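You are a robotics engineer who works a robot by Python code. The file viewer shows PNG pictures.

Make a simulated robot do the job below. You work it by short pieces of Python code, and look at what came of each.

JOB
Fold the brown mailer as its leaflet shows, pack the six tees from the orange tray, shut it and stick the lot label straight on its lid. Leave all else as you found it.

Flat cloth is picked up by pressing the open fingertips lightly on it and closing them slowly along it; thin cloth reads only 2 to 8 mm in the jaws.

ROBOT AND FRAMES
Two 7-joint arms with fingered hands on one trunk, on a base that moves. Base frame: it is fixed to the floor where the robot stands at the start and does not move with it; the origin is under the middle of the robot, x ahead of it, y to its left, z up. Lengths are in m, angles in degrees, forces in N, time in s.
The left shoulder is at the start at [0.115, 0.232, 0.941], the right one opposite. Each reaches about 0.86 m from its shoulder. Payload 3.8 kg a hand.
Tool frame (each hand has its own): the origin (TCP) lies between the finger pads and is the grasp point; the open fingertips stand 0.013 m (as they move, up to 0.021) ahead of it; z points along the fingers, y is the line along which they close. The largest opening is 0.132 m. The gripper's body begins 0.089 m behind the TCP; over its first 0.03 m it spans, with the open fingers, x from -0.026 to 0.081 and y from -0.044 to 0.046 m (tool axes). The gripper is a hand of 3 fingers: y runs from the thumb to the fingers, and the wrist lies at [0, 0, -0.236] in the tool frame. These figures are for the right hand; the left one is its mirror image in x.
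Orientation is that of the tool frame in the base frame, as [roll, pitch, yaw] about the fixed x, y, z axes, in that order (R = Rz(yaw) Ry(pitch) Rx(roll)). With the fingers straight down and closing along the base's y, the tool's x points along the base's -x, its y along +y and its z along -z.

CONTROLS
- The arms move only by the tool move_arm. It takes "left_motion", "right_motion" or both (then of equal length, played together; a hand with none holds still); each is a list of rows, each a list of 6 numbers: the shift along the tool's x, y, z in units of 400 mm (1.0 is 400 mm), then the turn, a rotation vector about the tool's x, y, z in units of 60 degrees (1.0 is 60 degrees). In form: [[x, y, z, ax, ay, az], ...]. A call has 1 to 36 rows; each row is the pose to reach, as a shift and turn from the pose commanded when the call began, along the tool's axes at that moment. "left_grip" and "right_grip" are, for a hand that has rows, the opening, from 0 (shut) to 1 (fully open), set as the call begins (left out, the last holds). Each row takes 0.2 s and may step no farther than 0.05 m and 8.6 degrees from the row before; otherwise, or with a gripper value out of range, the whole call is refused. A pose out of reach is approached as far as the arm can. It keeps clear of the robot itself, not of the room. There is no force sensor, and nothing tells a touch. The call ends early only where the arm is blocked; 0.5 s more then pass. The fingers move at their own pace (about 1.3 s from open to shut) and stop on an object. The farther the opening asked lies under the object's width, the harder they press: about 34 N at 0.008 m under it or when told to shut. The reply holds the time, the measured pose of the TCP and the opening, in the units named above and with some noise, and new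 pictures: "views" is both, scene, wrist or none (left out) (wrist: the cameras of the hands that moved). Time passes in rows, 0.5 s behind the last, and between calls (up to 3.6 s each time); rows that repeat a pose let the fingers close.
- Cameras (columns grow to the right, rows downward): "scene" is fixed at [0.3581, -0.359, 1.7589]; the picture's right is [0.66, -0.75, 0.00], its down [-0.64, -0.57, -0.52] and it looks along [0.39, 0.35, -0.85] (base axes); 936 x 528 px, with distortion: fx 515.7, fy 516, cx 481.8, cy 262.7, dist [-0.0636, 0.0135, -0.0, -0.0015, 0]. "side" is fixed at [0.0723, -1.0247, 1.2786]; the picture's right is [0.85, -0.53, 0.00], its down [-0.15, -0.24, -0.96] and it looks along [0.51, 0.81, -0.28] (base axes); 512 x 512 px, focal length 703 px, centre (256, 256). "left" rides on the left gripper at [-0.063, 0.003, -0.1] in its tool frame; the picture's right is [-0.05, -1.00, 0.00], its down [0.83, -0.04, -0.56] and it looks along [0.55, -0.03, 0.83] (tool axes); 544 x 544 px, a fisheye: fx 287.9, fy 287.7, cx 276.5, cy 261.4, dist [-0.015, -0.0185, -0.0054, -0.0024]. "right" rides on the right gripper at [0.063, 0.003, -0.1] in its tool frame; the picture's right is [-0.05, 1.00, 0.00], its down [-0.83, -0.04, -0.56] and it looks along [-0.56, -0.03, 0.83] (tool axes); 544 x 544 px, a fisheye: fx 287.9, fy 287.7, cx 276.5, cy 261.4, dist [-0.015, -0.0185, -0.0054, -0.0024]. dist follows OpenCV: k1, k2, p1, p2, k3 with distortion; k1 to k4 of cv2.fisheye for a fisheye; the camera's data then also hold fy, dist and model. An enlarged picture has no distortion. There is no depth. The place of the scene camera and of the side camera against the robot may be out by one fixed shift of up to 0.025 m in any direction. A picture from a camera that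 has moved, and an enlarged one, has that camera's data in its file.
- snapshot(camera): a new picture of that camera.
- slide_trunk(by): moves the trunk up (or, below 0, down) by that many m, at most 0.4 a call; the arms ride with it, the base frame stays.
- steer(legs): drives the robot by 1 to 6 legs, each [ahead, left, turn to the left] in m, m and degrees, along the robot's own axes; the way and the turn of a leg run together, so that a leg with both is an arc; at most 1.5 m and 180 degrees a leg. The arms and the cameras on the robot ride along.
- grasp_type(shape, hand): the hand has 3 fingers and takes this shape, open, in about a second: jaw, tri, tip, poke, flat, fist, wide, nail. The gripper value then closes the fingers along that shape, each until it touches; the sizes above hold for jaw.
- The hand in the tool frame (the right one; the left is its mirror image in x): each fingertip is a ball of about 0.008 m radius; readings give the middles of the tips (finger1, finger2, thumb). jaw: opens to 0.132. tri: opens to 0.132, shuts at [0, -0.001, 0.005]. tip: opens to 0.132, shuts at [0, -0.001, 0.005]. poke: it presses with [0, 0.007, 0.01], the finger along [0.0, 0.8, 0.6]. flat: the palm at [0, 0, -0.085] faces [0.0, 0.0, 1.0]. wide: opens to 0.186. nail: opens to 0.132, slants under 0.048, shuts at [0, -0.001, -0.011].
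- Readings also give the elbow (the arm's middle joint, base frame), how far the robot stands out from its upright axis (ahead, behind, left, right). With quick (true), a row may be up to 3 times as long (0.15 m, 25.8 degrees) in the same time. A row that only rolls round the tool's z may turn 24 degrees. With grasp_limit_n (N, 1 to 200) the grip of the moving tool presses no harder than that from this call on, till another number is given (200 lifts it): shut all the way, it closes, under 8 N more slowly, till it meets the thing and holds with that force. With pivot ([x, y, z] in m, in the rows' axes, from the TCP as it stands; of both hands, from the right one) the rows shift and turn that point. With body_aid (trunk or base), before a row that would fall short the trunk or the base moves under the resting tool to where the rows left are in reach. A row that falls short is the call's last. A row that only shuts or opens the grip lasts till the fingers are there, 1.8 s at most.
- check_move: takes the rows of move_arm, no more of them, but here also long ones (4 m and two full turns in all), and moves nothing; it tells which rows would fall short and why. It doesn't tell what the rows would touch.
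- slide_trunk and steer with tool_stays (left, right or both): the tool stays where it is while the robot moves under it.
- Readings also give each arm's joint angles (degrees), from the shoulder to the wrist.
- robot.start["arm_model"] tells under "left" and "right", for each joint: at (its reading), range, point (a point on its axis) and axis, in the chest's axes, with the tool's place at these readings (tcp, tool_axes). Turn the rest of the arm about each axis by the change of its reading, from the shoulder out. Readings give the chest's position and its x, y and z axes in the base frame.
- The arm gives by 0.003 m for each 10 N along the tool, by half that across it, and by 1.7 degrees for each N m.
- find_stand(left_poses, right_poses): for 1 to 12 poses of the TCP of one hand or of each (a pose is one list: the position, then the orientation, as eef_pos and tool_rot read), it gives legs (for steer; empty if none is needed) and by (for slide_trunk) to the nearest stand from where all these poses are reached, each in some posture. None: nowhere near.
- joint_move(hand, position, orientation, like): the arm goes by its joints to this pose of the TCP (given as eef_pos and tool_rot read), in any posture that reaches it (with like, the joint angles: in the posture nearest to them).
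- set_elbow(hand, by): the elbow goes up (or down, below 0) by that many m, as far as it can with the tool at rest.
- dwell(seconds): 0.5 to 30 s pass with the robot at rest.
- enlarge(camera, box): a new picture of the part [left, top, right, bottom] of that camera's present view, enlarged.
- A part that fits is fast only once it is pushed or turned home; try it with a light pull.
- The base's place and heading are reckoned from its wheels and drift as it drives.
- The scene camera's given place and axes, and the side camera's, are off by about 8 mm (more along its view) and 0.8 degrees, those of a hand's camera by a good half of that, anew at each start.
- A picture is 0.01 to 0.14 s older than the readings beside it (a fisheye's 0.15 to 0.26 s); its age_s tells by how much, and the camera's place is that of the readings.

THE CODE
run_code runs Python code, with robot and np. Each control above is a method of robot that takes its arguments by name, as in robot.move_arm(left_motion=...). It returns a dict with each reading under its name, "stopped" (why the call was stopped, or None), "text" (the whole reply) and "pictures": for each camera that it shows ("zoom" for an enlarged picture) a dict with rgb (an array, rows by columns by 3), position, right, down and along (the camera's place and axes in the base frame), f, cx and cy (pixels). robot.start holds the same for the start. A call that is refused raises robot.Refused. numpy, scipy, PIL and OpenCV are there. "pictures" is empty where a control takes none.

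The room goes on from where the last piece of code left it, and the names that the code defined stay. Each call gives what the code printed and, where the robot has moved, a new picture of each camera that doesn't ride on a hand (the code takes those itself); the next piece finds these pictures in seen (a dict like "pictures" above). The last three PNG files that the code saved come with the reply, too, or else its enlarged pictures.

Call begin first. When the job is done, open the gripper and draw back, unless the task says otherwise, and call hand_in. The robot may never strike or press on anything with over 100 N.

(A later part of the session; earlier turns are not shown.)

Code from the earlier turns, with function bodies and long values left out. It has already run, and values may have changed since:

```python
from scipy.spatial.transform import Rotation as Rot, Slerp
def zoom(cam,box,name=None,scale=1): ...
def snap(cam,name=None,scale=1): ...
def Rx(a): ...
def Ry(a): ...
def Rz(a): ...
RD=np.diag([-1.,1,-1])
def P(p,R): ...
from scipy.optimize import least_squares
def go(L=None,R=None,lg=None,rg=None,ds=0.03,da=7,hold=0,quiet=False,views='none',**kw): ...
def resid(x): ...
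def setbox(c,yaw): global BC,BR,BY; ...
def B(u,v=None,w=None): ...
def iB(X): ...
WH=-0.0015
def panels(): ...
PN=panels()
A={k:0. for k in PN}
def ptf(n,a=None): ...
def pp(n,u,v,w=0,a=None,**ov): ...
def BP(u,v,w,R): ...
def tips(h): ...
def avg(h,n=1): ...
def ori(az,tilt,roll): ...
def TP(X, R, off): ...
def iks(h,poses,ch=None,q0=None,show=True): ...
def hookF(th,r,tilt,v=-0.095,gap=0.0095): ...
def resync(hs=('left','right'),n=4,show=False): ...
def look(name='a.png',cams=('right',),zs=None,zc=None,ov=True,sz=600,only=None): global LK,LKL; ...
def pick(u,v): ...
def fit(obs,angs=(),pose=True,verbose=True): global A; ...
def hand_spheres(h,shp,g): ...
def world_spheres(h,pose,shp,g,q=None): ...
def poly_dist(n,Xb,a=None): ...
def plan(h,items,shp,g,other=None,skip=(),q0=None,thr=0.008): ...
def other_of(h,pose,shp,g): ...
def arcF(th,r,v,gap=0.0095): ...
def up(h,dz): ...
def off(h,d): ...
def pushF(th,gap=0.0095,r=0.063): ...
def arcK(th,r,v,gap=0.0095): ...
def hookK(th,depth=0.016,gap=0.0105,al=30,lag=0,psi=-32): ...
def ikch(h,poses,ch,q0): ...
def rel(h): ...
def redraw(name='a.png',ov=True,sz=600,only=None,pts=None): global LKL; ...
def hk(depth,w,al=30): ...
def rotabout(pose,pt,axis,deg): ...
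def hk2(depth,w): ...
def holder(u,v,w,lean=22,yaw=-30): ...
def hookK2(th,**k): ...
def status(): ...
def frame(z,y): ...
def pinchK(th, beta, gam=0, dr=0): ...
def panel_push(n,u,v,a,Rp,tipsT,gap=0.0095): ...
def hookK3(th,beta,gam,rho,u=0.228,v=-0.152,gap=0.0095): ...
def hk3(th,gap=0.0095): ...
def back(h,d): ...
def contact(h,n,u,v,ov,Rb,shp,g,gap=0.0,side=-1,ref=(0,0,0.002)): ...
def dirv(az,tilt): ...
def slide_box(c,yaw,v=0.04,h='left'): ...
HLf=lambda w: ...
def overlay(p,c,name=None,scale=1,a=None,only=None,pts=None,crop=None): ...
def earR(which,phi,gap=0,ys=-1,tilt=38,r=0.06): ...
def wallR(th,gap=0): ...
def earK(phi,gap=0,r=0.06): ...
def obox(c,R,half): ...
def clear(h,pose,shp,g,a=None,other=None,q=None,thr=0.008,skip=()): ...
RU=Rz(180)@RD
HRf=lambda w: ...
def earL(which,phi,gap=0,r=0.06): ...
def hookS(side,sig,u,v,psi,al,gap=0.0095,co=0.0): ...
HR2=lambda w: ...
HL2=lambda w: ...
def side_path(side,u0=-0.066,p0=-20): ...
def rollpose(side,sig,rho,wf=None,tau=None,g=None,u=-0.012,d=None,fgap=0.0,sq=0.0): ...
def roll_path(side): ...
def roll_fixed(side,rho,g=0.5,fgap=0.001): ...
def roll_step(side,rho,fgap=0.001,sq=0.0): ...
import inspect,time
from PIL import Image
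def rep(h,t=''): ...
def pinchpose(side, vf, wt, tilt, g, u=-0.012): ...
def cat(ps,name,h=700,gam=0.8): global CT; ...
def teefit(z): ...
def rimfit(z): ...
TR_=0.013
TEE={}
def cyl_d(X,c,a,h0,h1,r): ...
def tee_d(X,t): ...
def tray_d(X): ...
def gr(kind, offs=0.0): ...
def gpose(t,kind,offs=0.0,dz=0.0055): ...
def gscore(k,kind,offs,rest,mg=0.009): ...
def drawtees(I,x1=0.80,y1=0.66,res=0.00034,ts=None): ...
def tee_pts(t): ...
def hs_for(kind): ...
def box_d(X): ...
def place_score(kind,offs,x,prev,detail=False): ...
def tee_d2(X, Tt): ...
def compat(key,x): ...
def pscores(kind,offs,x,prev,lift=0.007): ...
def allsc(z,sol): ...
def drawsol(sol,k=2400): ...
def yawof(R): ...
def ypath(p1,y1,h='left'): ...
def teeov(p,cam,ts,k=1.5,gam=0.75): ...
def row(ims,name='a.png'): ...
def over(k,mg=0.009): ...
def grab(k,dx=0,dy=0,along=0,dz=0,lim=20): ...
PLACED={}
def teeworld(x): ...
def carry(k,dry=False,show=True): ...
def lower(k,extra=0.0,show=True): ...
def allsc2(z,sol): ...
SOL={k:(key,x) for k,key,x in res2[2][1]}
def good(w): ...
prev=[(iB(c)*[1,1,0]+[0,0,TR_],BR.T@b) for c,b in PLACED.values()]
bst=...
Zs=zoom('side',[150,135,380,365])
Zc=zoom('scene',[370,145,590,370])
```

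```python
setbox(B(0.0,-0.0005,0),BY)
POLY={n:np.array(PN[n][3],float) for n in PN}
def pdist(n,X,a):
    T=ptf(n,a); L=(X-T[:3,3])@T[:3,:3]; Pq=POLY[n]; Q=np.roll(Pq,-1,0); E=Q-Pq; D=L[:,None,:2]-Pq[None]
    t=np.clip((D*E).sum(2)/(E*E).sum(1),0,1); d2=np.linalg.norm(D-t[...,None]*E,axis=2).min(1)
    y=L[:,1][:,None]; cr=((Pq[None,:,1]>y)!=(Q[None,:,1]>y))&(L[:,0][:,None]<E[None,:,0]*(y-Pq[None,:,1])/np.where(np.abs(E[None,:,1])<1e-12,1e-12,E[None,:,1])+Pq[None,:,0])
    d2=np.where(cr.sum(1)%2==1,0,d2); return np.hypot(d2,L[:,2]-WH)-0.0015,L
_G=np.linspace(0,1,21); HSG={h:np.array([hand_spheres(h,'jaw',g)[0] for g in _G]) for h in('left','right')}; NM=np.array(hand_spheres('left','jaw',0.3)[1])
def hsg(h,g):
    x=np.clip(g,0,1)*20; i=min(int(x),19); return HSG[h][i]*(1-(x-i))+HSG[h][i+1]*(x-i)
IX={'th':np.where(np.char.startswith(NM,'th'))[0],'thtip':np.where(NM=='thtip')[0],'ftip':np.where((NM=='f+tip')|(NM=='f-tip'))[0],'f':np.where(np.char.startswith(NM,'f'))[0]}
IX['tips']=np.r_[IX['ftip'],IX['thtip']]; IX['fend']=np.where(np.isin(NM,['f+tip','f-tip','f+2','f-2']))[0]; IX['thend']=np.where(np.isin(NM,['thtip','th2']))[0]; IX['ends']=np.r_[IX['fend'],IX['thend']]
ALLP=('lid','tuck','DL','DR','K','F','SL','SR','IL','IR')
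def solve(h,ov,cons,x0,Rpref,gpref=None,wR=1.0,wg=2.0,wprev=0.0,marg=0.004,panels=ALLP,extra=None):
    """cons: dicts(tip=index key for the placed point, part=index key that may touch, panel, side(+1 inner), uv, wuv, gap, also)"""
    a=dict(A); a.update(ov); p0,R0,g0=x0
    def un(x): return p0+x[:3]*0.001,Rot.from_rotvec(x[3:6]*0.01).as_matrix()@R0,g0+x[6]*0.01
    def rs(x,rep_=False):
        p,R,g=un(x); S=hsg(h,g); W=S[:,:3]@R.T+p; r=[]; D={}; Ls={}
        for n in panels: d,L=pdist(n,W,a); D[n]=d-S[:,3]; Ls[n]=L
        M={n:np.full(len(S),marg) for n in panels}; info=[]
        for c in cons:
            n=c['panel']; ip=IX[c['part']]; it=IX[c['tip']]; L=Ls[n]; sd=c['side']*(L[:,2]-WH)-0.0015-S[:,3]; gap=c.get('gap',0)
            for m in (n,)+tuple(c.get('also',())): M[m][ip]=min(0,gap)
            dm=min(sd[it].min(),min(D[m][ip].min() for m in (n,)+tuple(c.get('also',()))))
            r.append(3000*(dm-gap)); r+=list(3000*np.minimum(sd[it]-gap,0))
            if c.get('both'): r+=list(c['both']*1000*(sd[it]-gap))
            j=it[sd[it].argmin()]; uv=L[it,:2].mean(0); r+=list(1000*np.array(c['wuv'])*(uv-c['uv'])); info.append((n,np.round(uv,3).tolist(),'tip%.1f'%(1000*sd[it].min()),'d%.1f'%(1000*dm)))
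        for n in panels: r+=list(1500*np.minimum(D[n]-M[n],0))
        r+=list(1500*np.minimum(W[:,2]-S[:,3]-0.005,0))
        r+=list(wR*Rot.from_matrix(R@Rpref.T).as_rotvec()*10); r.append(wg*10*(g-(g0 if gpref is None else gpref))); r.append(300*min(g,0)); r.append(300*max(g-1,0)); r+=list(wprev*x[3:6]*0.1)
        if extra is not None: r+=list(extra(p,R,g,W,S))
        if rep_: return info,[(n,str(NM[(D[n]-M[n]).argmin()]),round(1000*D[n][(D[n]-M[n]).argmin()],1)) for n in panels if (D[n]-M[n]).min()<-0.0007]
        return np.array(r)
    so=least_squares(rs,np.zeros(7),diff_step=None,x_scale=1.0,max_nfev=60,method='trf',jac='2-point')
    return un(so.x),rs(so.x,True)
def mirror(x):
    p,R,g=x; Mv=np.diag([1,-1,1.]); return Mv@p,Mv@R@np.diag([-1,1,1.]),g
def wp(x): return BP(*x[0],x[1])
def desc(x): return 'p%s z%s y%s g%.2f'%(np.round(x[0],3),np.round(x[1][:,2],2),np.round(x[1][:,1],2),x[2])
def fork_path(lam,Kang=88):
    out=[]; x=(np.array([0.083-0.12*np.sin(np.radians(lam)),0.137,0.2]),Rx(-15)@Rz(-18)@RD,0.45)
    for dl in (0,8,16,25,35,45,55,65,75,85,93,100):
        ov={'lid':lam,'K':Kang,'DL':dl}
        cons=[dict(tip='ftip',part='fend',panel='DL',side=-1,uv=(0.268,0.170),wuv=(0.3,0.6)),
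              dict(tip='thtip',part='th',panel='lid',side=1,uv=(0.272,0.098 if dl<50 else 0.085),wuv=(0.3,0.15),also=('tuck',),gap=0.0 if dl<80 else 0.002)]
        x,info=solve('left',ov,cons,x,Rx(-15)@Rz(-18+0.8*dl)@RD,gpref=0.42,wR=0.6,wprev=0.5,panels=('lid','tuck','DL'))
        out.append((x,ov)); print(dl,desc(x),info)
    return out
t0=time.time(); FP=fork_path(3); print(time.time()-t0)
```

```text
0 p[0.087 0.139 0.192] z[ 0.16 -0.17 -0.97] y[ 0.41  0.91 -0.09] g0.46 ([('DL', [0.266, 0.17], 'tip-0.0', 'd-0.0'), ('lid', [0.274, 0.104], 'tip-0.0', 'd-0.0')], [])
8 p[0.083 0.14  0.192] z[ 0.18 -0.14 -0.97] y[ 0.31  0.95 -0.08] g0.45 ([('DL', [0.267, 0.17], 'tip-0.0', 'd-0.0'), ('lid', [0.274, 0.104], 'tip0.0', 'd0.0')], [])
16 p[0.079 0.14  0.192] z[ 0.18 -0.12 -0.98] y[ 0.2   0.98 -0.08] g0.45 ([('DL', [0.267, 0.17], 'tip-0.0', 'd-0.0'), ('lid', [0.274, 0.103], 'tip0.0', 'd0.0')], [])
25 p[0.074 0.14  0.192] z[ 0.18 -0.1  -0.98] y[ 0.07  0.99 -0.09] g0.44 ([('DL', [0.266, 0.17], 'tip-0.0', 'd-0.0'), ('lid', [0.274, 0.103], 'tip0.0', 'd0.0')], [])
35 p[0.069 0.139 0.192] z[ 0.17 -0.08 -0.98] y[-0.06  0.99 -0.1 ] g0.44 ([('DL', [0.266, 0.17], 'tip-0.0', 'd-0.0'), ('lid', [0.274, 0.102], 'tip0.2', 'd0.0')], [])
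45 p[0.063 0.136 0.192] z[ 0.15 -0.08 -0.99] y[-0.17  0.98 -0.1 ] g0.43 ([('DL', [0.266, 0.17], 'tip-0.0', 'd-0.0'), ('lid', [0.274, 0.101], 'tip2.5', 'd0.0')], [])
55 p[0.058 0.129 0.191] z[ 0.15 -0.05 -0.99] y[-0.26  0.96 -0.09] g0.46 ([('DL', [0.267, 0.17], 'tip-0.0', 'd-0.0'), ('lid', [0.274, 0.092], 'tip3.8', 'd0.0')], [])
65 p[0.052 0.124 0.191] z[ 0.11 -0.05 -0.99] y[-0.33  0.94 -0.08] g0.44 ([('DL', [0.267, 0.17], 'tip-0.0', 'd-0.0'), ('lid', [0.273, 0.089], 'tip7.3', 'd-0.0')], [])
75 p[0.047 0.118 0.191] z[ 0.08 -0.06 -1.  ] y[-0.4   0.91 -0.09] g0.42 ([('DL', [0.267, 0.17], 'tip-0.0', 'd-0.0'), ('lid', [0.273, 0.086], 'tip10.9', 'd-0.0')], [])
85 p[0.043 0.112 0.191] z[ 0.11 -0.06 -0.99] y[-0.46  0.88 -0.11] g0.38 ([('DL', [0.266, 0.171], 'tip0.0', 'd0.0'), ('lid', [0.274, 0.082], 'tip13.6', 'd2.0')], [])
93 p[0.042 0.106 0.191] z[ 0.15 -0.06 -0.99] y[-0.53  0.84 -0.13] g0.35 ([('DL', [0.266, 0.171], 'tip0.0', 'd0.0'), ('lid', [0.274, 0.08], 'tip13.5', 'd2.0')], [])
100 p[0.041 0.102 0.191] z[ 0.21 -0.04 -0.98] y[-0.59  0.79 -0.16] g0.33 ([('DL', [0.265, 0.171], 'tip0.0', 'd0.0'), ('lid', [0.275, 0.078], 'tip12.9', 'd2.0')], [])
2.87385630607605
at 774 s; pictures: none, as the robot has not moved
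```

```python
def lidpush_path():
    out=[]; x=(np.array([0.06,0.01,0.265]),Rz(90)@RD,0.5)
    for lam in (-2,3,8,14,20,27):
        ov={'lid':lam,'K':88 if lam<3 else 90}
        x,info=solve('left',ov,[dict(tip='thtip',part='thend',panel='tuck',side=-1,uv=(0.342,0.01),wuv=(0.6,0.6))],x,Ry(-lam*0.9)@Rz(90)@RD,gpref=0.5,wR=2,wg=30,panels=('lid','tuck','DL','DR'))
        out.append((x,ov)); print(lam,desc(x),info)
    return out
LP=lidpush_path()
HOLD=BP(-0.028,-0.1245,0.052,Ry(-35)@RU)
print(BR.T@HOLD[1][:,2]); qR=plan('right',[(P(HOLD[0]+[0,0,0.07],HOLD[1]),{}),(HOLD,{}),(HOLD,{'lid':27,'K':90})],'jaw',0.3,thr=0.012,skip=('SR','IR','TR','eFR','eKR'))
plan('left',[(P(wp(LP[0][0])[0]+[0,0,0.08],wp(LP[0][0])[1]),{})]+[(wp(x),ov) for x,ov in LP],'jaw',0.5,other=world_spheres('right',HOLD,'jaw',0.1,qR))
```

```text
-2 p[0.065 0.01  0.264] z[-0.03  0.   -1.  ] y[-1.    0.    0.03] g0.50 ([('tuck', [0.342, 0.01], 'tip-0.0', 'd-0.0')], [])
3 p[0.04  0.01  0.262] z[ 0.05 -0.   -1.  ] y[-1.    0.   -0.05] g0.50 ([('tuck', [0.342, 0.01], 'tip0.0', 'd0.0')], [])
8 p[0.024 0.01  0.258] z[ 0.13  0.   -0.99] y[-0.99  0.   -0.13] g0.50 ([('tuck', [0.342, 0.01], 'tip-0.0', 'd-0.0')], [])
14 p[0.005 0.01  0.251] z[ 0.22  0.   -0.98] y[-0.98  0.   -0.22] g0.50 ([('tuck', [0.342, 0.01], 'tip0.0', 'd0.0')], [])
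20 p[-0.012  0.01   0.243] z[ 0.31  0.   -0.95] y[-0.95  0.   -0.31] g0.50 ([('tuck', [0.342, 0.01], 'tip0.0', 'd0.0')], [])
27 p[-0.032  0.01   0.231] z[ 0.41 -0.   -0.91] y[-0.91  0.   -0.41] g0.50 ([('tuck', [0.342, 0.01], 'tip0.0', 'd0.0')], [])
[ 0.5736 -0.     -0.8192]
{} [  70   71  -76  142 -140   78    0]  m1 []
{} [  57   66  -75  136 -153   76   -2]  m7 []
{'lid': 27, 'K': 90} [  57   66  -75  136 -153   76   -2]  m7 []
{} [126  22 -94  54 -54  93  59]  m21 []
{'lid': -2, 'K': 88} [118  23 -92  63 -61  86  64]  m28 ['tuck/thtip -0']
{'lid': 3, 'K': 90} [119  27 -91  76 -66  81  74]  m32 ['tuck/thtip 0']
{'lid': 8, 'K': 90} [120  29 -90  85 -71  79  81]  m35 ['tuck/thtip -0']
{'lid': 14, 'K': 90} [120  30 -90  94 -78  77  91]  m37 ['tuck/thtip 0']
{'lid': 20, 'K': 90} [121  30 -90 102 -84  76 100]  m38 ['tuck/thtip 0']
{'lid': 27, 'K': 90} [123  29 -91 110 -92  76 111]  m33 ['tuck/thtip 0']
at 774 s; pictures: none, as the robot has not moved
```

```python
for tl,Rb,u in ((25,RU,-0.03),(20,RU,-0.04),(12,RD,-0.04)):
    H=BP(u,-0.1245,0.052,Ry(-tl)@Rb); print(tl)
    plan('right',[(P(H[0]+[0,0,0.06],H[1]),{}),(H,{'lid':27,'K':90})],'jaw',0.3,thr=0.015,skip=('SR','IR','TR','eFR','eKR'),q0=None if Rb is RU else np.array([95,60,-90,110,-90,80,140.]))
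```

```text
25
{} [  79   71  -81  136 -125   73   -5]  m7 []
{'lid': 27, 'K': 90} [  68   67  -81  132 -136   72   -5]  m11 []
20
{} [  82   71  -83  134 -118   72   -7]  m8 []
{'lid': 27, 'K': 90} [  72   67  -83  130 -128   71   -7]  m12 []
12
{} [  65   65  -59  127 -110   87  161]  m10 []
{'lid': 27, 'K': 90} [  51   58  -53  124 -122   90  156]  m14 ['F/f+1 13']
at 774 s; pictures: none, as the robot has not moved
```

```python
HOLD=BP(-0.038,-0.1245,0.054,Ry(-20)@RU); x0=LP[0][0]
go(L=BP(-0.04,0.12,0.35,Rz(80)@RD),R=P(HOLD[0]+[0,0,0.06],HOLD[1]),lg=0.5,rg=0.3,quiet=True)
go(L=BP(x0[0][0]+0.008,0.01,0.345,x0[1]),quiet=True); resync(('left','right'),2)
go(R=HOLD,L=BP(x0[0][0]+0.008,0.01,0.264,x0[1]),ds=0.012,quiet=True)
go(rg=0.0,grasp_limit_n=200,hold=2); rep('right'); rep('left')
ONLY=['base','F','K','lid','tuck','DL','DR','SL','SR']
look('a.png',cams=('left','right'),zs=[140,110,400,370],ov=True,sz=650,only=ONLY)
```

```text
resync left [-0.5 -0.7  1.5] 0.41
resync right [-0.6 -0.6 -0.3] 0.24
L box [0.075  0.0095 0.2604] err [ 1.8 -0.5 -3.6] 0.4 w 0.0654 J [ 122   21 -103   59  -52   81   59] elb [0.56 0.22 1.33]
R box [-0.0361 -0.124   0.0531] err [ 1.9  0.5 -0.9] 0.2 w 0.0055 J [  81   67  -94  130 -127   65   -3] elb [ 0.57 -0.43  1.2 ]
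 w 0.0055 err [ 1.9  0.5 -0.9] 0.2 [[-0.0231, -0.1355, 0.0518], [-0.0459, -0.136, 0.0448], [-0.0352, -0.1162, 0.0505]]
 w 0.0654 err [ 1.8 -0.5 -3.6] 0.4 [[0.0341, 0.0211, 0.2563], [0.0347, -0.0021, 0.2557], [0.117, 0.0098, 0.2554]]
at 784 s; pictures: scene, side, a.png
```

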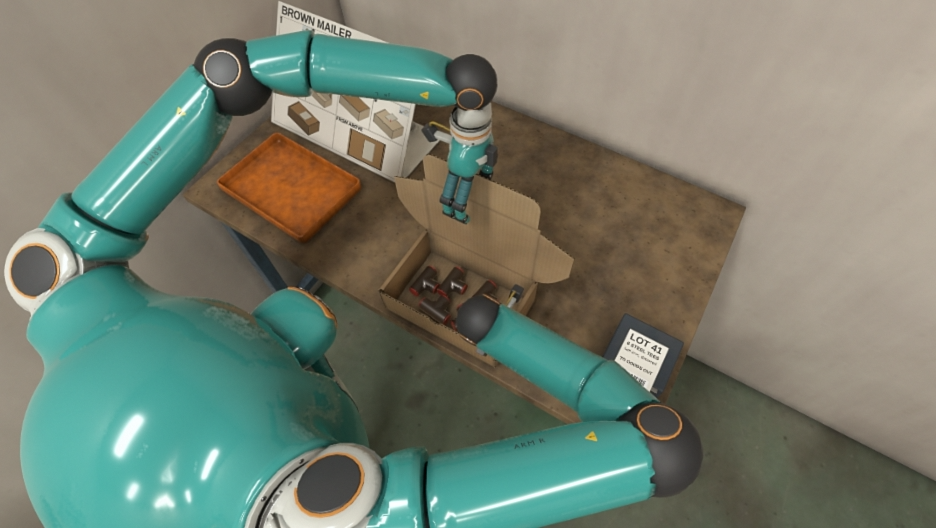

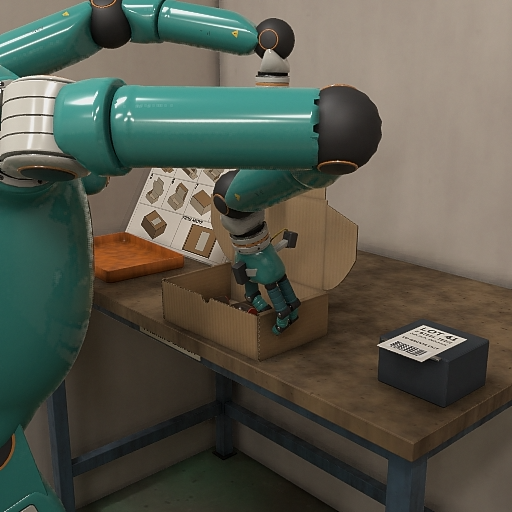

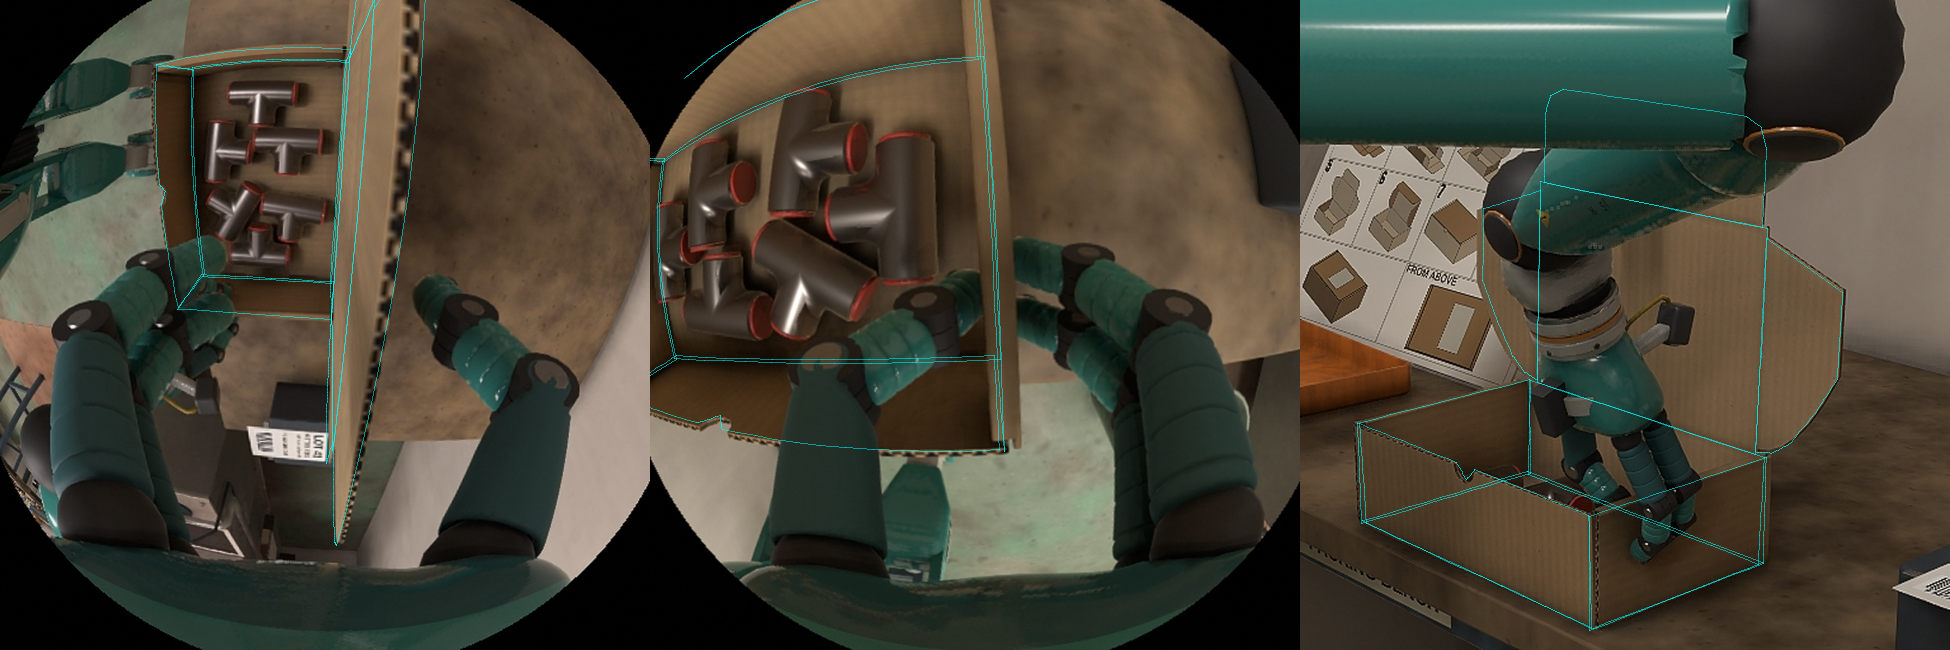

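```python
for x,ov in LP[1:5]:
    go(L=wp(x),ds=0.006,da=3,quiet=True); rep('left',str(ov))
rep('right'); A.update(LP[4][1]); p1=snap('left'); o1=overlay(p1,'left',scale=1.2,only=ONLY); z1=overlay(zoom('side',[140,110,400,370]),'side',scale=1.27,only=ONLY)
go(L=[wp(x) for x,ov in LP[3::-1]],ds=0.008,da=3,quiet=True,hold=1)
A.update(lid=5,K=89); p2=snap('left'); o2=overlay(p2,'left',scale=1.2,only=ONLY)
row([o1,z1,o2])
```

```text
{'lid': 3, 'K': 90} w 0.0659 err [ 1.5  0.6 -3.8] 0.3 [[0.0009, 0.0222, 0.251], [0.0017, -0.001, 0.2503], [0.0843, 0.0108, 0.2562]]
{'lid': 8, 'K': 90} w 0.0659 err [ 1.3 -0.2 -2.7] 0.2 [[-0.0145, 0.0215, 0.2451], [-0.0137, -0.0017, 0.2445], [0.0678, 0.0106, 0.2568]]
{'lid': 14, 'K': 90} w 0.0654 err [ 2.  -0.2 -4.6] 0.4 [[-0.0313, 0.0214, 0.2327], [-0.0304, -0.0018, 0.2323], [0.0495, 0.0107, 0.2526]]
{'lid': 20, 'K': 90} w 0.0653 err [ 2.1 -2.4 -3.9] 0.4 [[-0.0477, 0.0192, 0.2217], [-0.0468, -0.004, 0.2213], [0.0311, 0.0085, 0.2485]]
 w 0.0056 err [ 1.9  0.3 -1. ] 0.2 [[-0.024, -0.1355, 0.0531], [-0.0458, -0.1362, 0.0447], [-0.0349, -0.1143, 0.0499]]
at 792 s; pictures: scene, side, a.png
```

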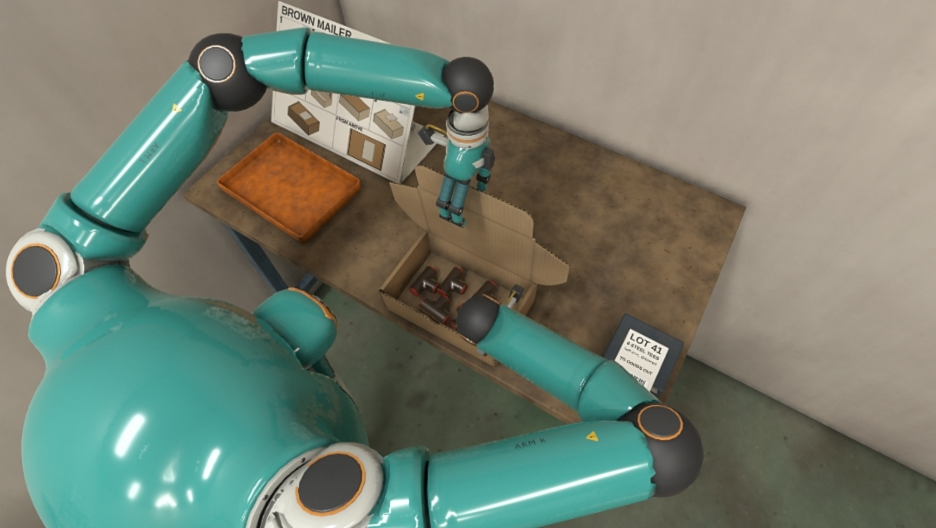

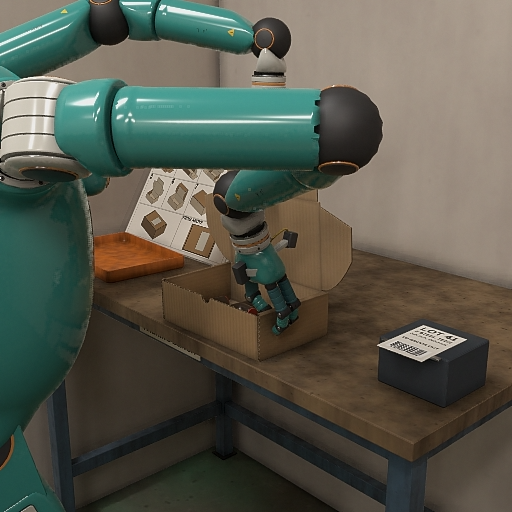

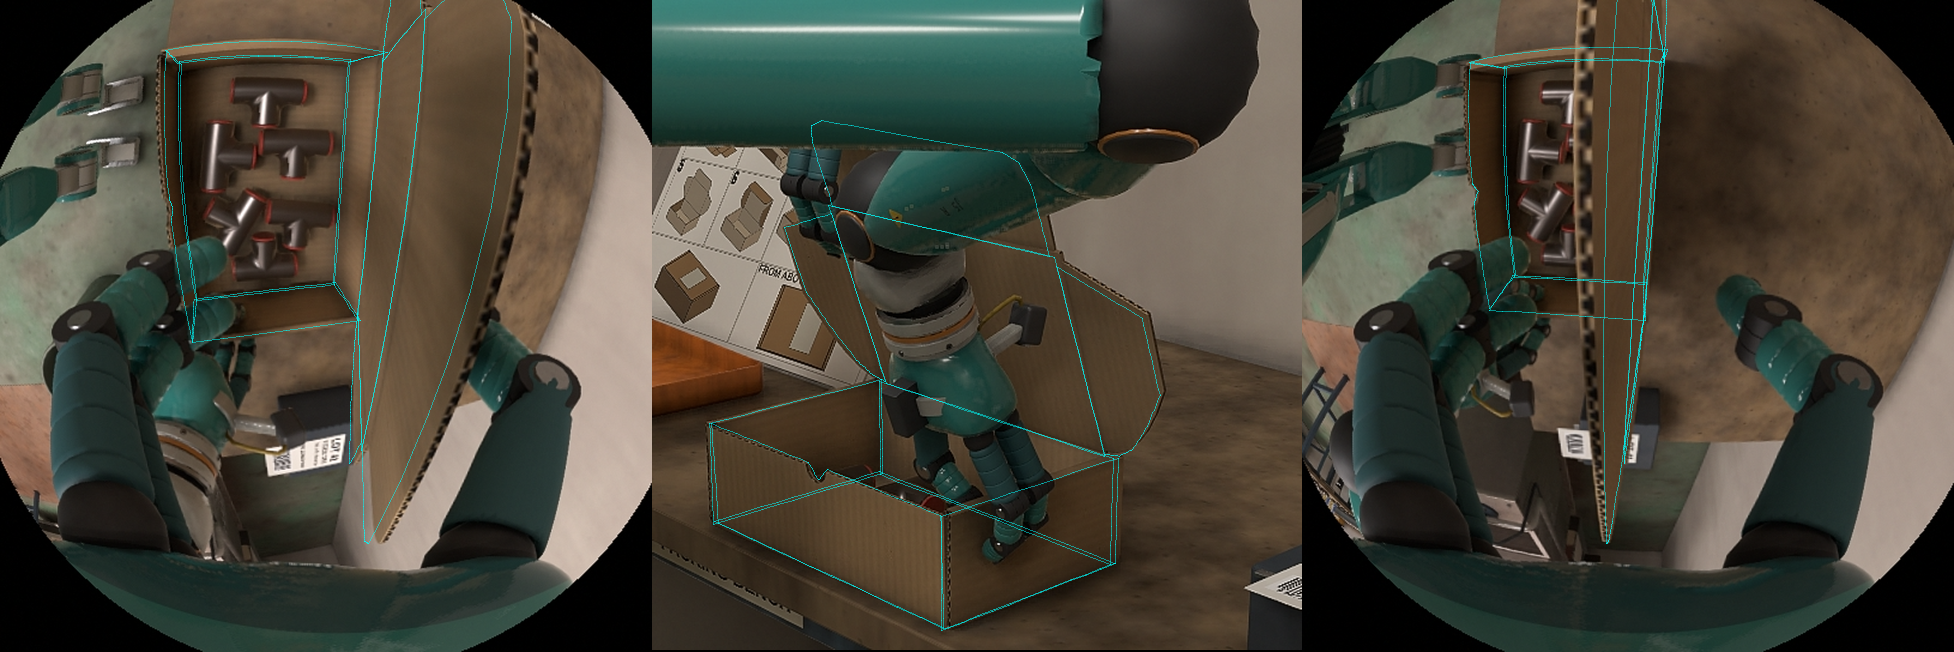

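```python
A.update(lid=6,K=89.3)
go(rg=0.3,hold=1,quiet=True)
go(L=off('left',[-0.02,0,0.09]),R=P(HOLD[0]+[0,0,0.07],HOLD[1]),ds=0.02,quiet=True)
def fork_path(lam,Kang):
    out=[]; x=(np.array([0.083-0.12*np.sin(np.radians(lam)),0.137,0.2]),Rx(-15)@Rz(-25)@RD,0.45)
    for dl,gap in ((0,0.008),(0,0),(8,0),(16,0),(25,0),(35,0),(45,0),(55,0),(65,0),(75,0),(85,0),(93,0),(100,0),(107,0)):
        ov={'lid':lam,'K':Kang,'DL':dl,'DR':dl}
        cons=[dict(tip='ftip',part='fend',panel='DL',side=-1,uv=(0.266,0.171),wuv=(0.3,0.8),gap=gap),
              dict(tip='thtip',part='th',panel='lid',side=1,uv=(0.272,0.100 if dl<50 else 0.085),wuv=(0.3,0.15),also=('tuck',),gap=gap if dl<80 else 0.002)]
        x,info=solve('left',ov,cons,x,Rx(-12)@Ry(-lam-6-0.08*dl)@Rz(-18+0.7*dl)@RD,gpref=0.44,wR=1.0,wg=30 if dl<70 else 4,wprev=0.5,panels=('lid','tuck','DL'),marg=max(0.004,gap))
        out.append((x,ov)); print(dl,desc(x),info)
    return out
FP=fork_path(6,89.3)
pre=FP[0][0]; APP=[(pre[0]-d*pre[1][:,2],pre[1],pre[2]) for d in (0.14,0.1,0.06,0.03)]
for h,mf in (('left',lambda x:x),('right',mirror)):
    oth=other_of('right' if h=='left' else 'left',wp(mirror(mf(FP[-1][0]))),'jaw',0.4)
    plan(h,[(wp(mf(x)),{}) for x in APP]+[(wp(mf(x)),ov) for x,ov in FP[::3]+FP[-1:]],'jaw',0.44,other=oth)
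```

```text
0 p[0.077 0.145 0.191] z[ 0.19 -0.2  -0.96] y[ 0.63  0.78 -0.03] g0.44 ([('DL', [0.265, 0.17], 'tip7.9', 'd7.9'), ('lid', [0.273, 0.116], 'tip7.9', 'd7.9')], [])
0 p[0.077 0.141 0.191] z[ 0.22 -0.16 -0.96] y[ 0.43  0.9  -0.05] g0.44 ([('DL', [0.265, 0.171], 'tip-0.0', 'd-0.0'), ('lid', [0.273, 0.107], 'tip-0.0', 'd-0.0')], [])
8 p[0.073 0.142 0.19 ] z[ 0.24 -0.15 -0.96] y[ 0.32  0.95 -0.07] g0.44 ([('DL', [0.265, 0.171], 'tip-0.0', 'd-0.0'), ('lid', [0.273, 0.106], 'tip-0.0', 'd-0.0')], [])
16 p[0.069 0.142 0.19 ] z[ 0.24 -0.13 -0.96] y[ 0.2   0.98 -0.09] g0.44 ([('DL', [0.265, 0.171], 'tip-0.0', 'd-0.0'), ('lid', [0.273, 0.106], 'tip-0.0', 'd-0.0')], [])
25 p[0.064 0.141 0.19 ] z[ 0.25 -0.12 -0.96] y[ 0.08  0.99 -0.1 ] g0.44 ([('DL', [0.265, 0.171], 'tip-0.0', 'd-0.0'), ('lid', [0.273, 0.104], 'tip-0.0', 'd-0.0')], [])
35 p[0.059 0.14  0.189] z[ 0.25 -0.1  -0.96] y[-0.06  0.99 -0.12] g0.44 ([('DL', [0.264, 0.171], 'tip-0.0', 'd-0.0'), ('lid', [0.274, 0.103], 'tip0.1', 'd-0.0')], [])
45 p[0.053 0.137 0.189] z[ 0.26 -0.09 -0.96] y[-0.19  0.97 -0.14] g0.44 ([('DL', [0.264, 0.171], 'tip-0.0', 'd-0.0'), ('lid', [0.274, 0.1], 'tip1.1', 'd-0.0')], [])
55 p[0.047 0.132 0.188] z[ 0.24 -0.08 -0.97] y[-0.28  0.95 -0.15] g0.44 ([('DL', [0.264, 0.171], 'tip-0.0', 'd-0.0'), ('lid', [0.274, 0.096], 'tip3.5', 'd0.0')], [])
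65 p[0.043 0.126 0.188] z[ 0.25 -0.07 -0.96] y[-0.37  0.92 -0.17] g0.44 ([('DL', [0.264, 0.171], 'tip-0.0', 'd-0.0'), ('lid', [0.274, 0.092], 'tip4.9', 'd-0.0')], [])
75 p[0.039 0.119 0.187] z[ 0.28 -0.07 -0.96] y[-0.45  0.87 -0.19] g0.44 ([('DL', [0.263, 0.171], 'tip-0.0', 'd-0.0'), ('lid', [0.275, 0.087], 'tip5.6', 'd-0.0')], [])
85 p[0.035 0.112 0.187] z[ 0.32 -0.06 -0.94] y[-0.51  0.83 -0.23] g0.42 ([('DL', [0.262, 0.171], 'tip0.0', 'd0.0'), ('lid', [0.276, 0.082], 'tip7.1', 'd2.0')], [])
93 p[0.034 0.106 0.187] z[ 0.36 -0.06 -0.93] y[-0.57  0.78 -0.27] g0.41 ([('DL', [0.261, 0.172], 'tip0.0', 'd0.0'), ('lid', [0.277, 0.079], 'tip6.8', 'd2.0')], [])
100 p[0.033 0.101 0.186] z[ 0.4  -0.05 -0.91] y[-0.61  0.73 -0.31] g0.40 ([('DL', [0.26, 0.172], 'tip0.0', 'd0.0'), ('lid', [0.278, 0.076], 'tip6.2', 'd2.0')], [])
107 p[0.033 0.096 0.186] z[ 0.45 -0.05 -0.89] y[-0.64  0.68 -0.36] g0.39 ([('DL', [0.259, 0.172], 'tip0.0', 'd0.0'), ('lid', [0.279, 0.073], 'tip5.0', 'd1.9')], [])
{} [113  64 -81 105 -72  77 -59]  m37 []
{} [108  62 -81 106 -77  74 -58]  m37 []
{} [104  59 -82 105 -81  71 -56]  m37 []
{} [101  57 -83 105 -85  69 -56]  m38 ['DL/f+tip 5']
{'lid': 6, 'K': 89.3, 'DL': 0, 'DR': 0} [ 98  55 -83 103 -88  67 -55]  m39 ['lid/thtip 8', 'DL/f+tip 8']
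{'lid': 6, 'K': 89.3, 'DL': 16, 'DR': 16} [101  54 -86 106 -92  69 -21]  m36 ['lid/thtip -0', 'tuck/th1 6', 'DL/f+tip -0']
{'lid': 6, 'K': 89.3, 'DL': 45, 'DR': 45} [103  52 -87 109 -94  70   6]  m33 ['lid/th2 0', 'tuck/th1 -0', 'DL/f+tip -0']
{'lid': 6, 'K': 89.3, 'DL': 75, 'DR': 75} [105  49 -89 111 -95  71  29]  m32 ['lid/th1 1', 'tuck/th1 -0', 'DL/f+tip 0']
{'lid': 6, 'K': 89.3, 'DL': 100, 'DR': 100} [ 108   45  -92  115 -105   72   53]  m27 ['lid/th1 3', 'tuck/th1 2', 'DL/f+tip 2']
{'lid': 6, 'K': 89.3, 'DL': 107, 'DR': 107} [ 109   44  -93  117 -108   72   61]  m26 ['lid/thtip 3', 'tuck/th1 2', 'DL/f+tip 3']
{} [107  77 -80  99 -68  80 -88]  m34 []
{} [101  76 -79 100 -72  76 -87]  m37 []
{} [ 97  73 -78 100 -76  73 -85]  m41 []
{} [ 93  71 -79 100 -78  70 -84]  m42 ['DR/f-tip 6']
{'lid': 6, 'K': 89.3, 'DL': 0, 'DR': 0} [ 91  69 -79  99 -81  68 -84]  m43 ['lid/thtip 8', 'DR/f-tip 8']
{'lid': 6, 'K': 89.3, 'DL': 16, 'DR': 16} [ 92  70 -81 105 -87  67 -49]  m37 ['lid/thtip -0', 'tuck/th1 6', 'DR/f-tip -0']
{'lid': 6, 'K': 89.3, 'DL': 45, 'DR': 45} [ 93  70 -82 110 -91  68 -21]  m33 ['lid/th2 0', 'tuck/th1 -0', 'DR/f-tip -0']
{'lid': 6, 'K': 89.3, 'DL': 75, 'DR': 75} [ 95  69 -83 115 -94  69   2]  m28 ['lid/th1 1', 'tuck/th1 -0', 'DR/f-tip 0']
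{'lid': 6, 'K': 89.3, 'DL': 100, 'DR': 100} [  94   68  -83  122 -106   68   28]  m20 ['lid/th1 3', 'tuck/th1 2', 'DR/f-tip 2']
{'lid': 6, 'K': 89.3, 'DL': 107, 'DR': 107} [  94   68  -83  125 -111   69   36]  m18 ['lid/thtip 3', 'tuck/th1 2', 'DR/f-tip 3']
at 795 s; pictures: scene, side
```

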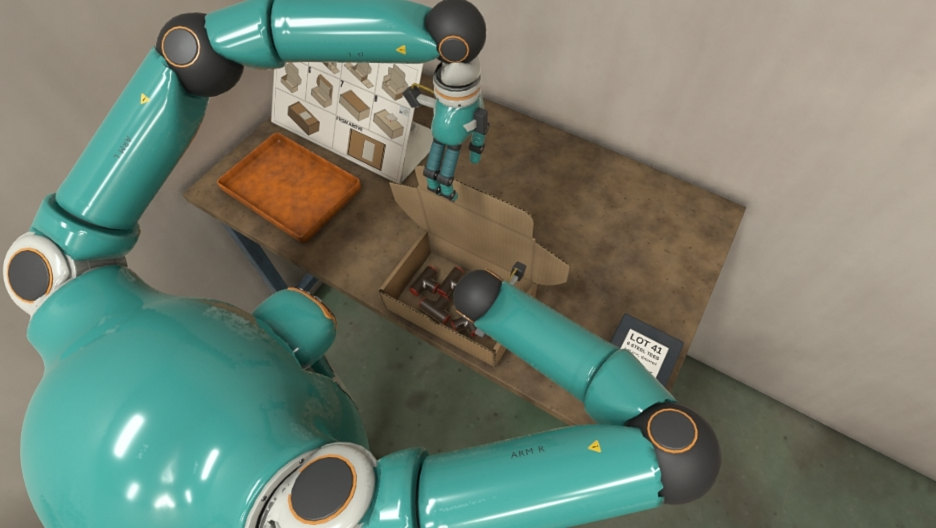

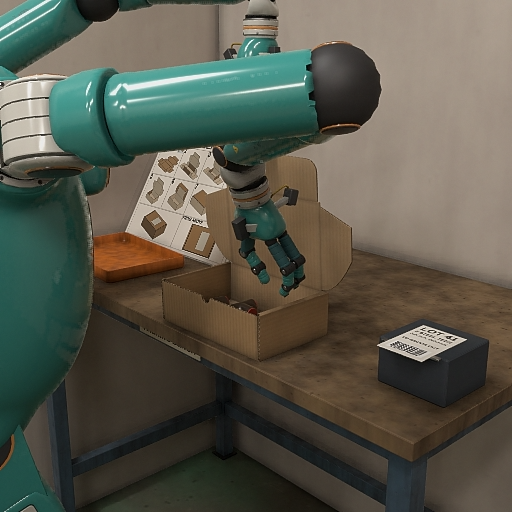

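```python
def both(xs,**k):
    xs=xs if isinstance(xs,list) else [xs]
    go(L=[wp(x) for x in xs],R=[wp(mirror(x)) for x in xs],**k)
go(R=BP(-0.045,-0.18,0.33,Ry(-10)@RU),L=BP(0.03,0.16,0.36,Rz(40)@RD),lg=0.44,rg=0.44,quiet=True)
both(APP[0],quiet=True); both(APP[1:3],quiet=True); resync(('left','right'),2)
both([APP[3],pre],ds=0.01,hold=1)
look('a.png',cams=('left','right'),zs=[140,110,400,370],ov=True,sz=650,only=ONLY)
```

```text
resync left [ 0.5 -1.1 -5.6] 0.29
resync right [1.4 0.1 1.6] 0.38
L box [0.0771 0.1443 0.1921] err [ 0.5 -0.7  1.4] 0.5 w 0.0582 J [103  55 -90 103 -84  62 -56] elb [0.53 0.42 1.28]
R box [ 0.0761 -0.1448  0.189 ] err [-0.5  0.2 -1.7] 0.4 w 0.0575 J [ 91  69 -80 100 -81  67 -84] elb [ 0.56 -0.42  1.25]
at 805 s; pictures: scene, side, a.png
```

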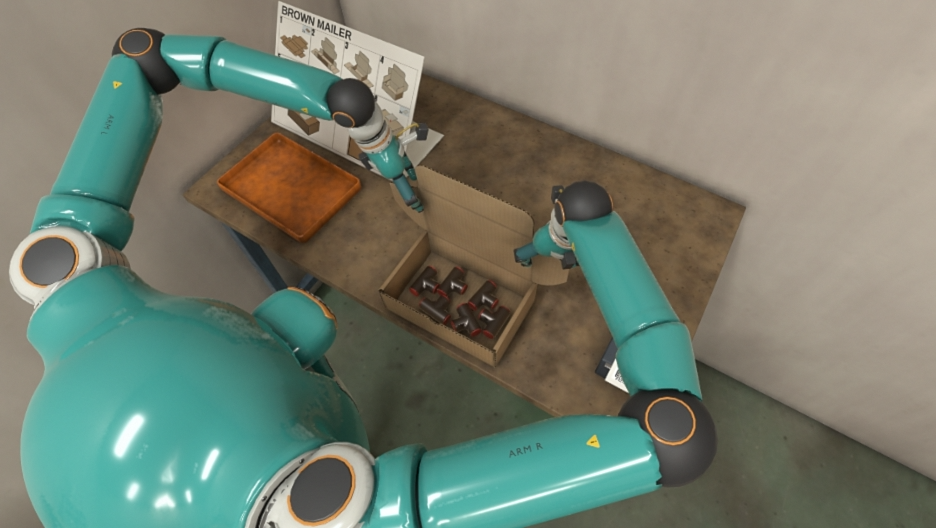

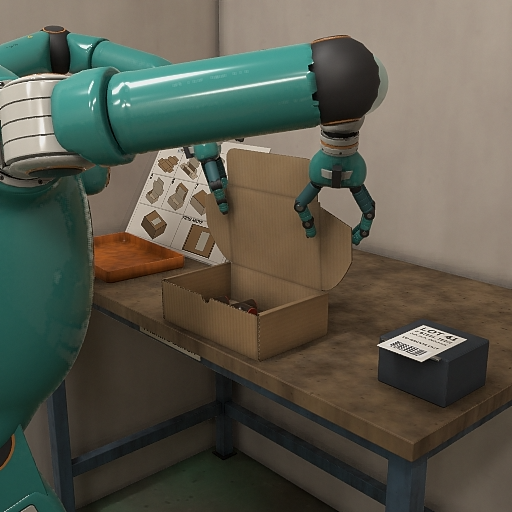

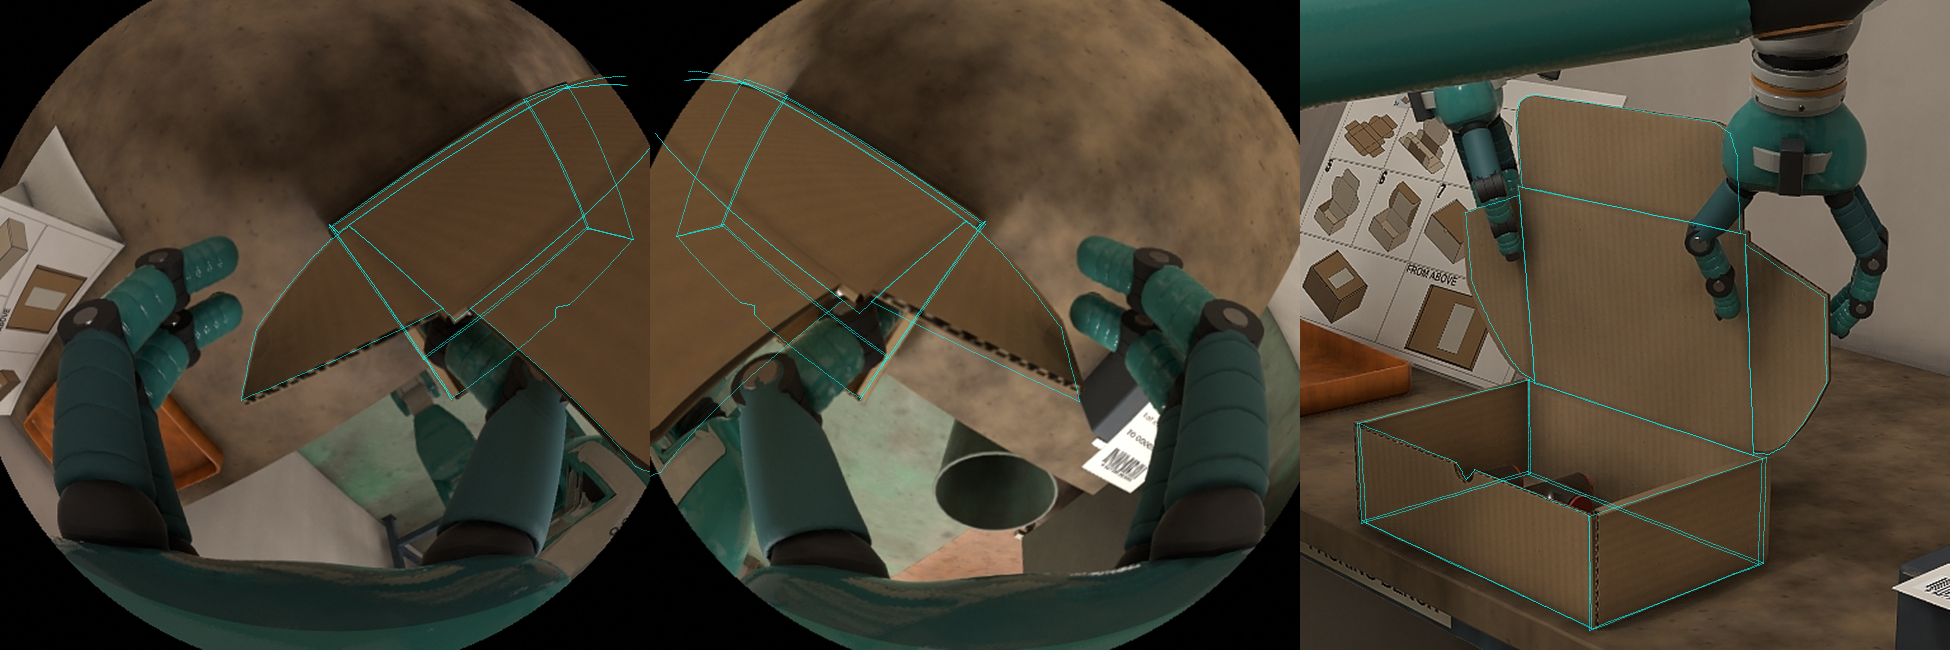

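```python
both([x for x,ov in FP[1:4]],ds=0.005,da=4); both([x for x,ov in FP[4:7]],ds=0.005,da=4,hold=1)
A.update(FP[6][1]); rep('left'); rep('right')
look('a.png',cams=('left','right'),zs=[140,110,400,370],ov=True,sz=650,only=ONLY)
```

```text
L box [0.0694 0.1421 0.1918] err [0.8 0.2 1.8] 0.3 w 0.0587 J [107  54 -93 106 -89  63 -22] elb [0.53 0.41 1.3 ]
R box [ 0.0688 -0.1416  0.189 ] err [ 0.2  0.3 -1. ] 0.2 w 0.0576 J [ 94  70 -83 105 -86  66 -50] elb [ 0.56 -0.42  1.26]
L box [0.0541 0.1373 0.1899] err [1.1 0.8 1.4] 0.6 w 0.0562 J [108  52 -94 109 -91  66   6] elb [0.53 0.4  1.3 ]
R box [ 0.0528 -0.1365  0.1869] err [-0.3 -0.  -1.6] 0.4 w 0.0579 J [ 94  70 -83 110 -90  68 -21] elb [ 0.57 -0.42  1.26]
 w 0.0562 err [1.1 0.8 1.4] 0.6 [[0.0605, 0.1757, 0.1831], [0.0374, 0.1705, 0.177], [0.0614, 0.1019, 0.1912]]
 w 0.0579 err [-0.3 -0.  -1.6] 0.4 [[0.0597, -0.1745, 0.1802], [0.0363, -0.1693, 0.1744], [0.0612, -0.0987, 0.1879]]
at 809 s; pictures: scene, side, a.png
```

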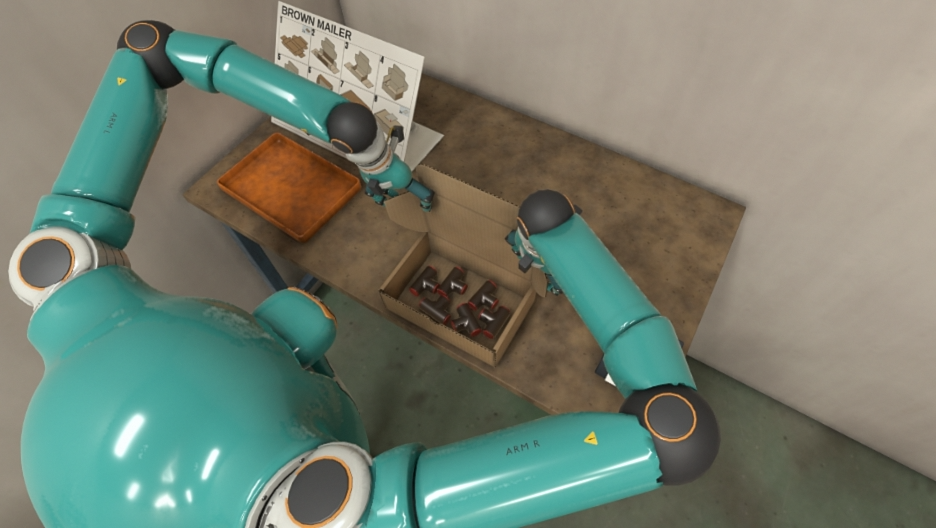

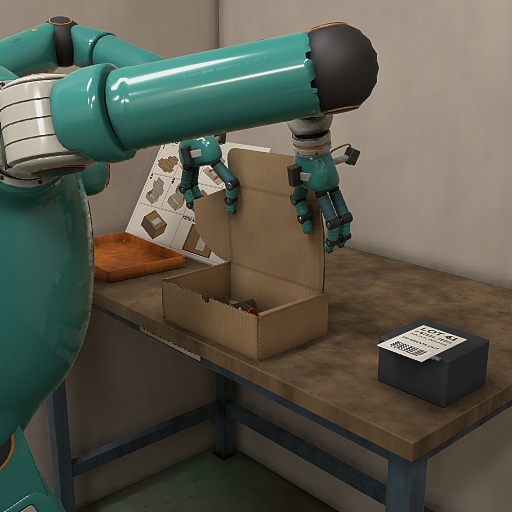

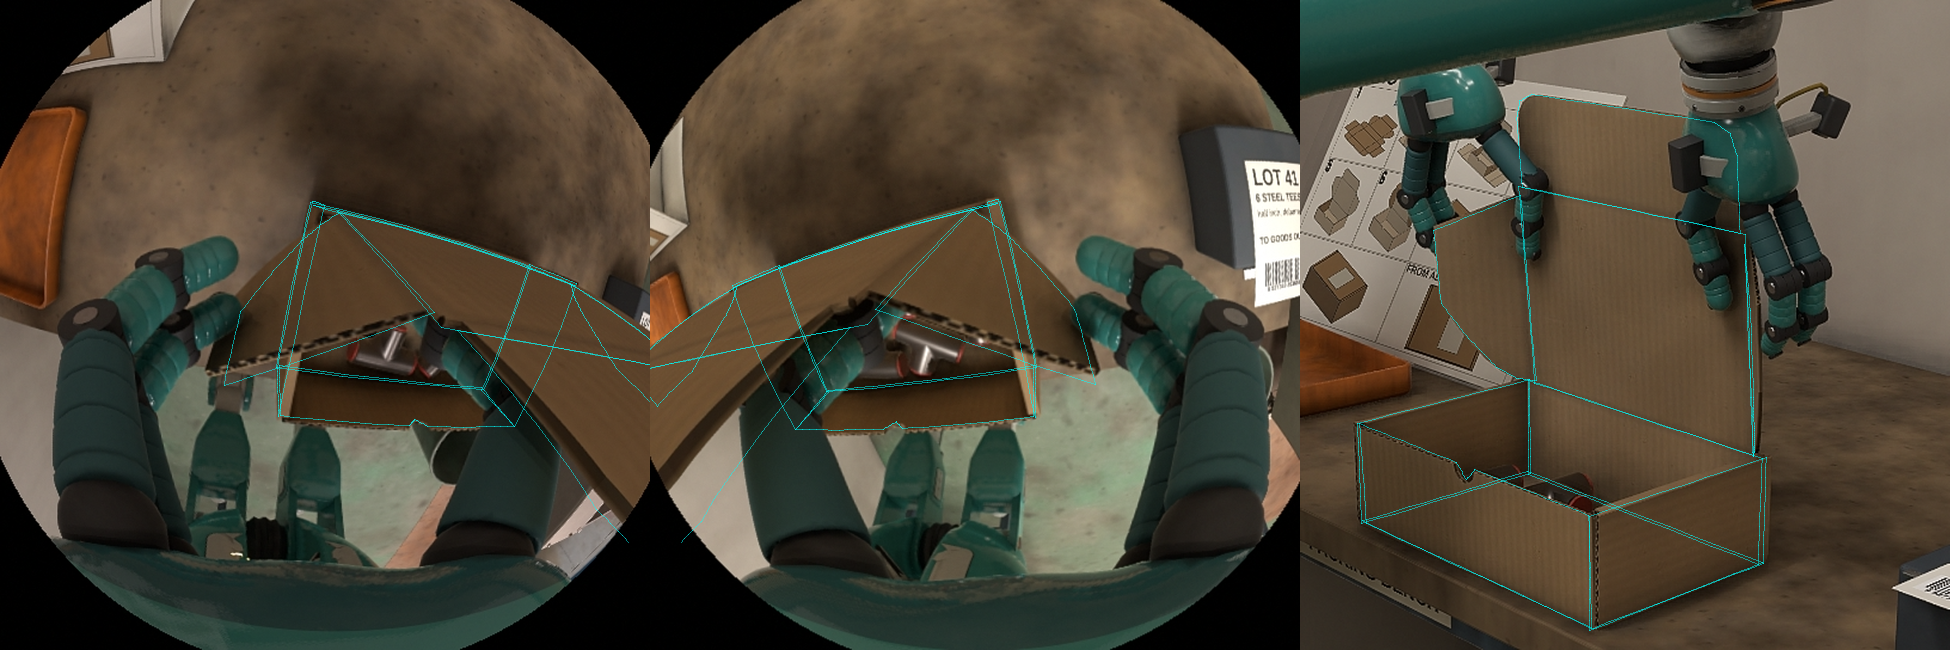

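```python
both([x for x,ov in FP[7:10]],ds=0.005,da=4,quiet=True); both([x for x,ov in FP[10:13]],lg=0.405,rg=0.405,ds=0.005,da=4,hold=1)
A.update(FP[12][1]); rep('left'); rep('right')
look('a.png',cams=('left','right'),zs=[140,110,400,370],ov=True,sz=650,only=ONLY)
```

```text
L box [0.0355 0.1    0.1878] err [ 2.3 -0.8  1.5] 0.5 w 0.0544 J [ 111   45  -95  115 -103   69   54] elb [0.55 0.36 1.31]
R box [ 0.0321 -0.1005  0.1853] err [-1.1  0.3 -1. ] 0.5 w 0.0535 J [  95   69  -84  123 -106   68   27] elb [ 0.57 -0.42  1.26]
 w 0.0544 err [ 2.3 -0.8  1.5] 0.5 [[0.0244, 0.1339, 0.1754], [0.0079, 0.1171, 0.1682], [0.059, 0.0737, 0.1955]]
 w 0.0535 err [-1.1  0.3 -1. ] 0.5 [[0.0207, -0.1339, 0.1733], [0.0044, -0.1177, 0.1674], [0.0552, -0.0738, 0.1931]]
at 813 s; pictures: scene, side, a.png
```

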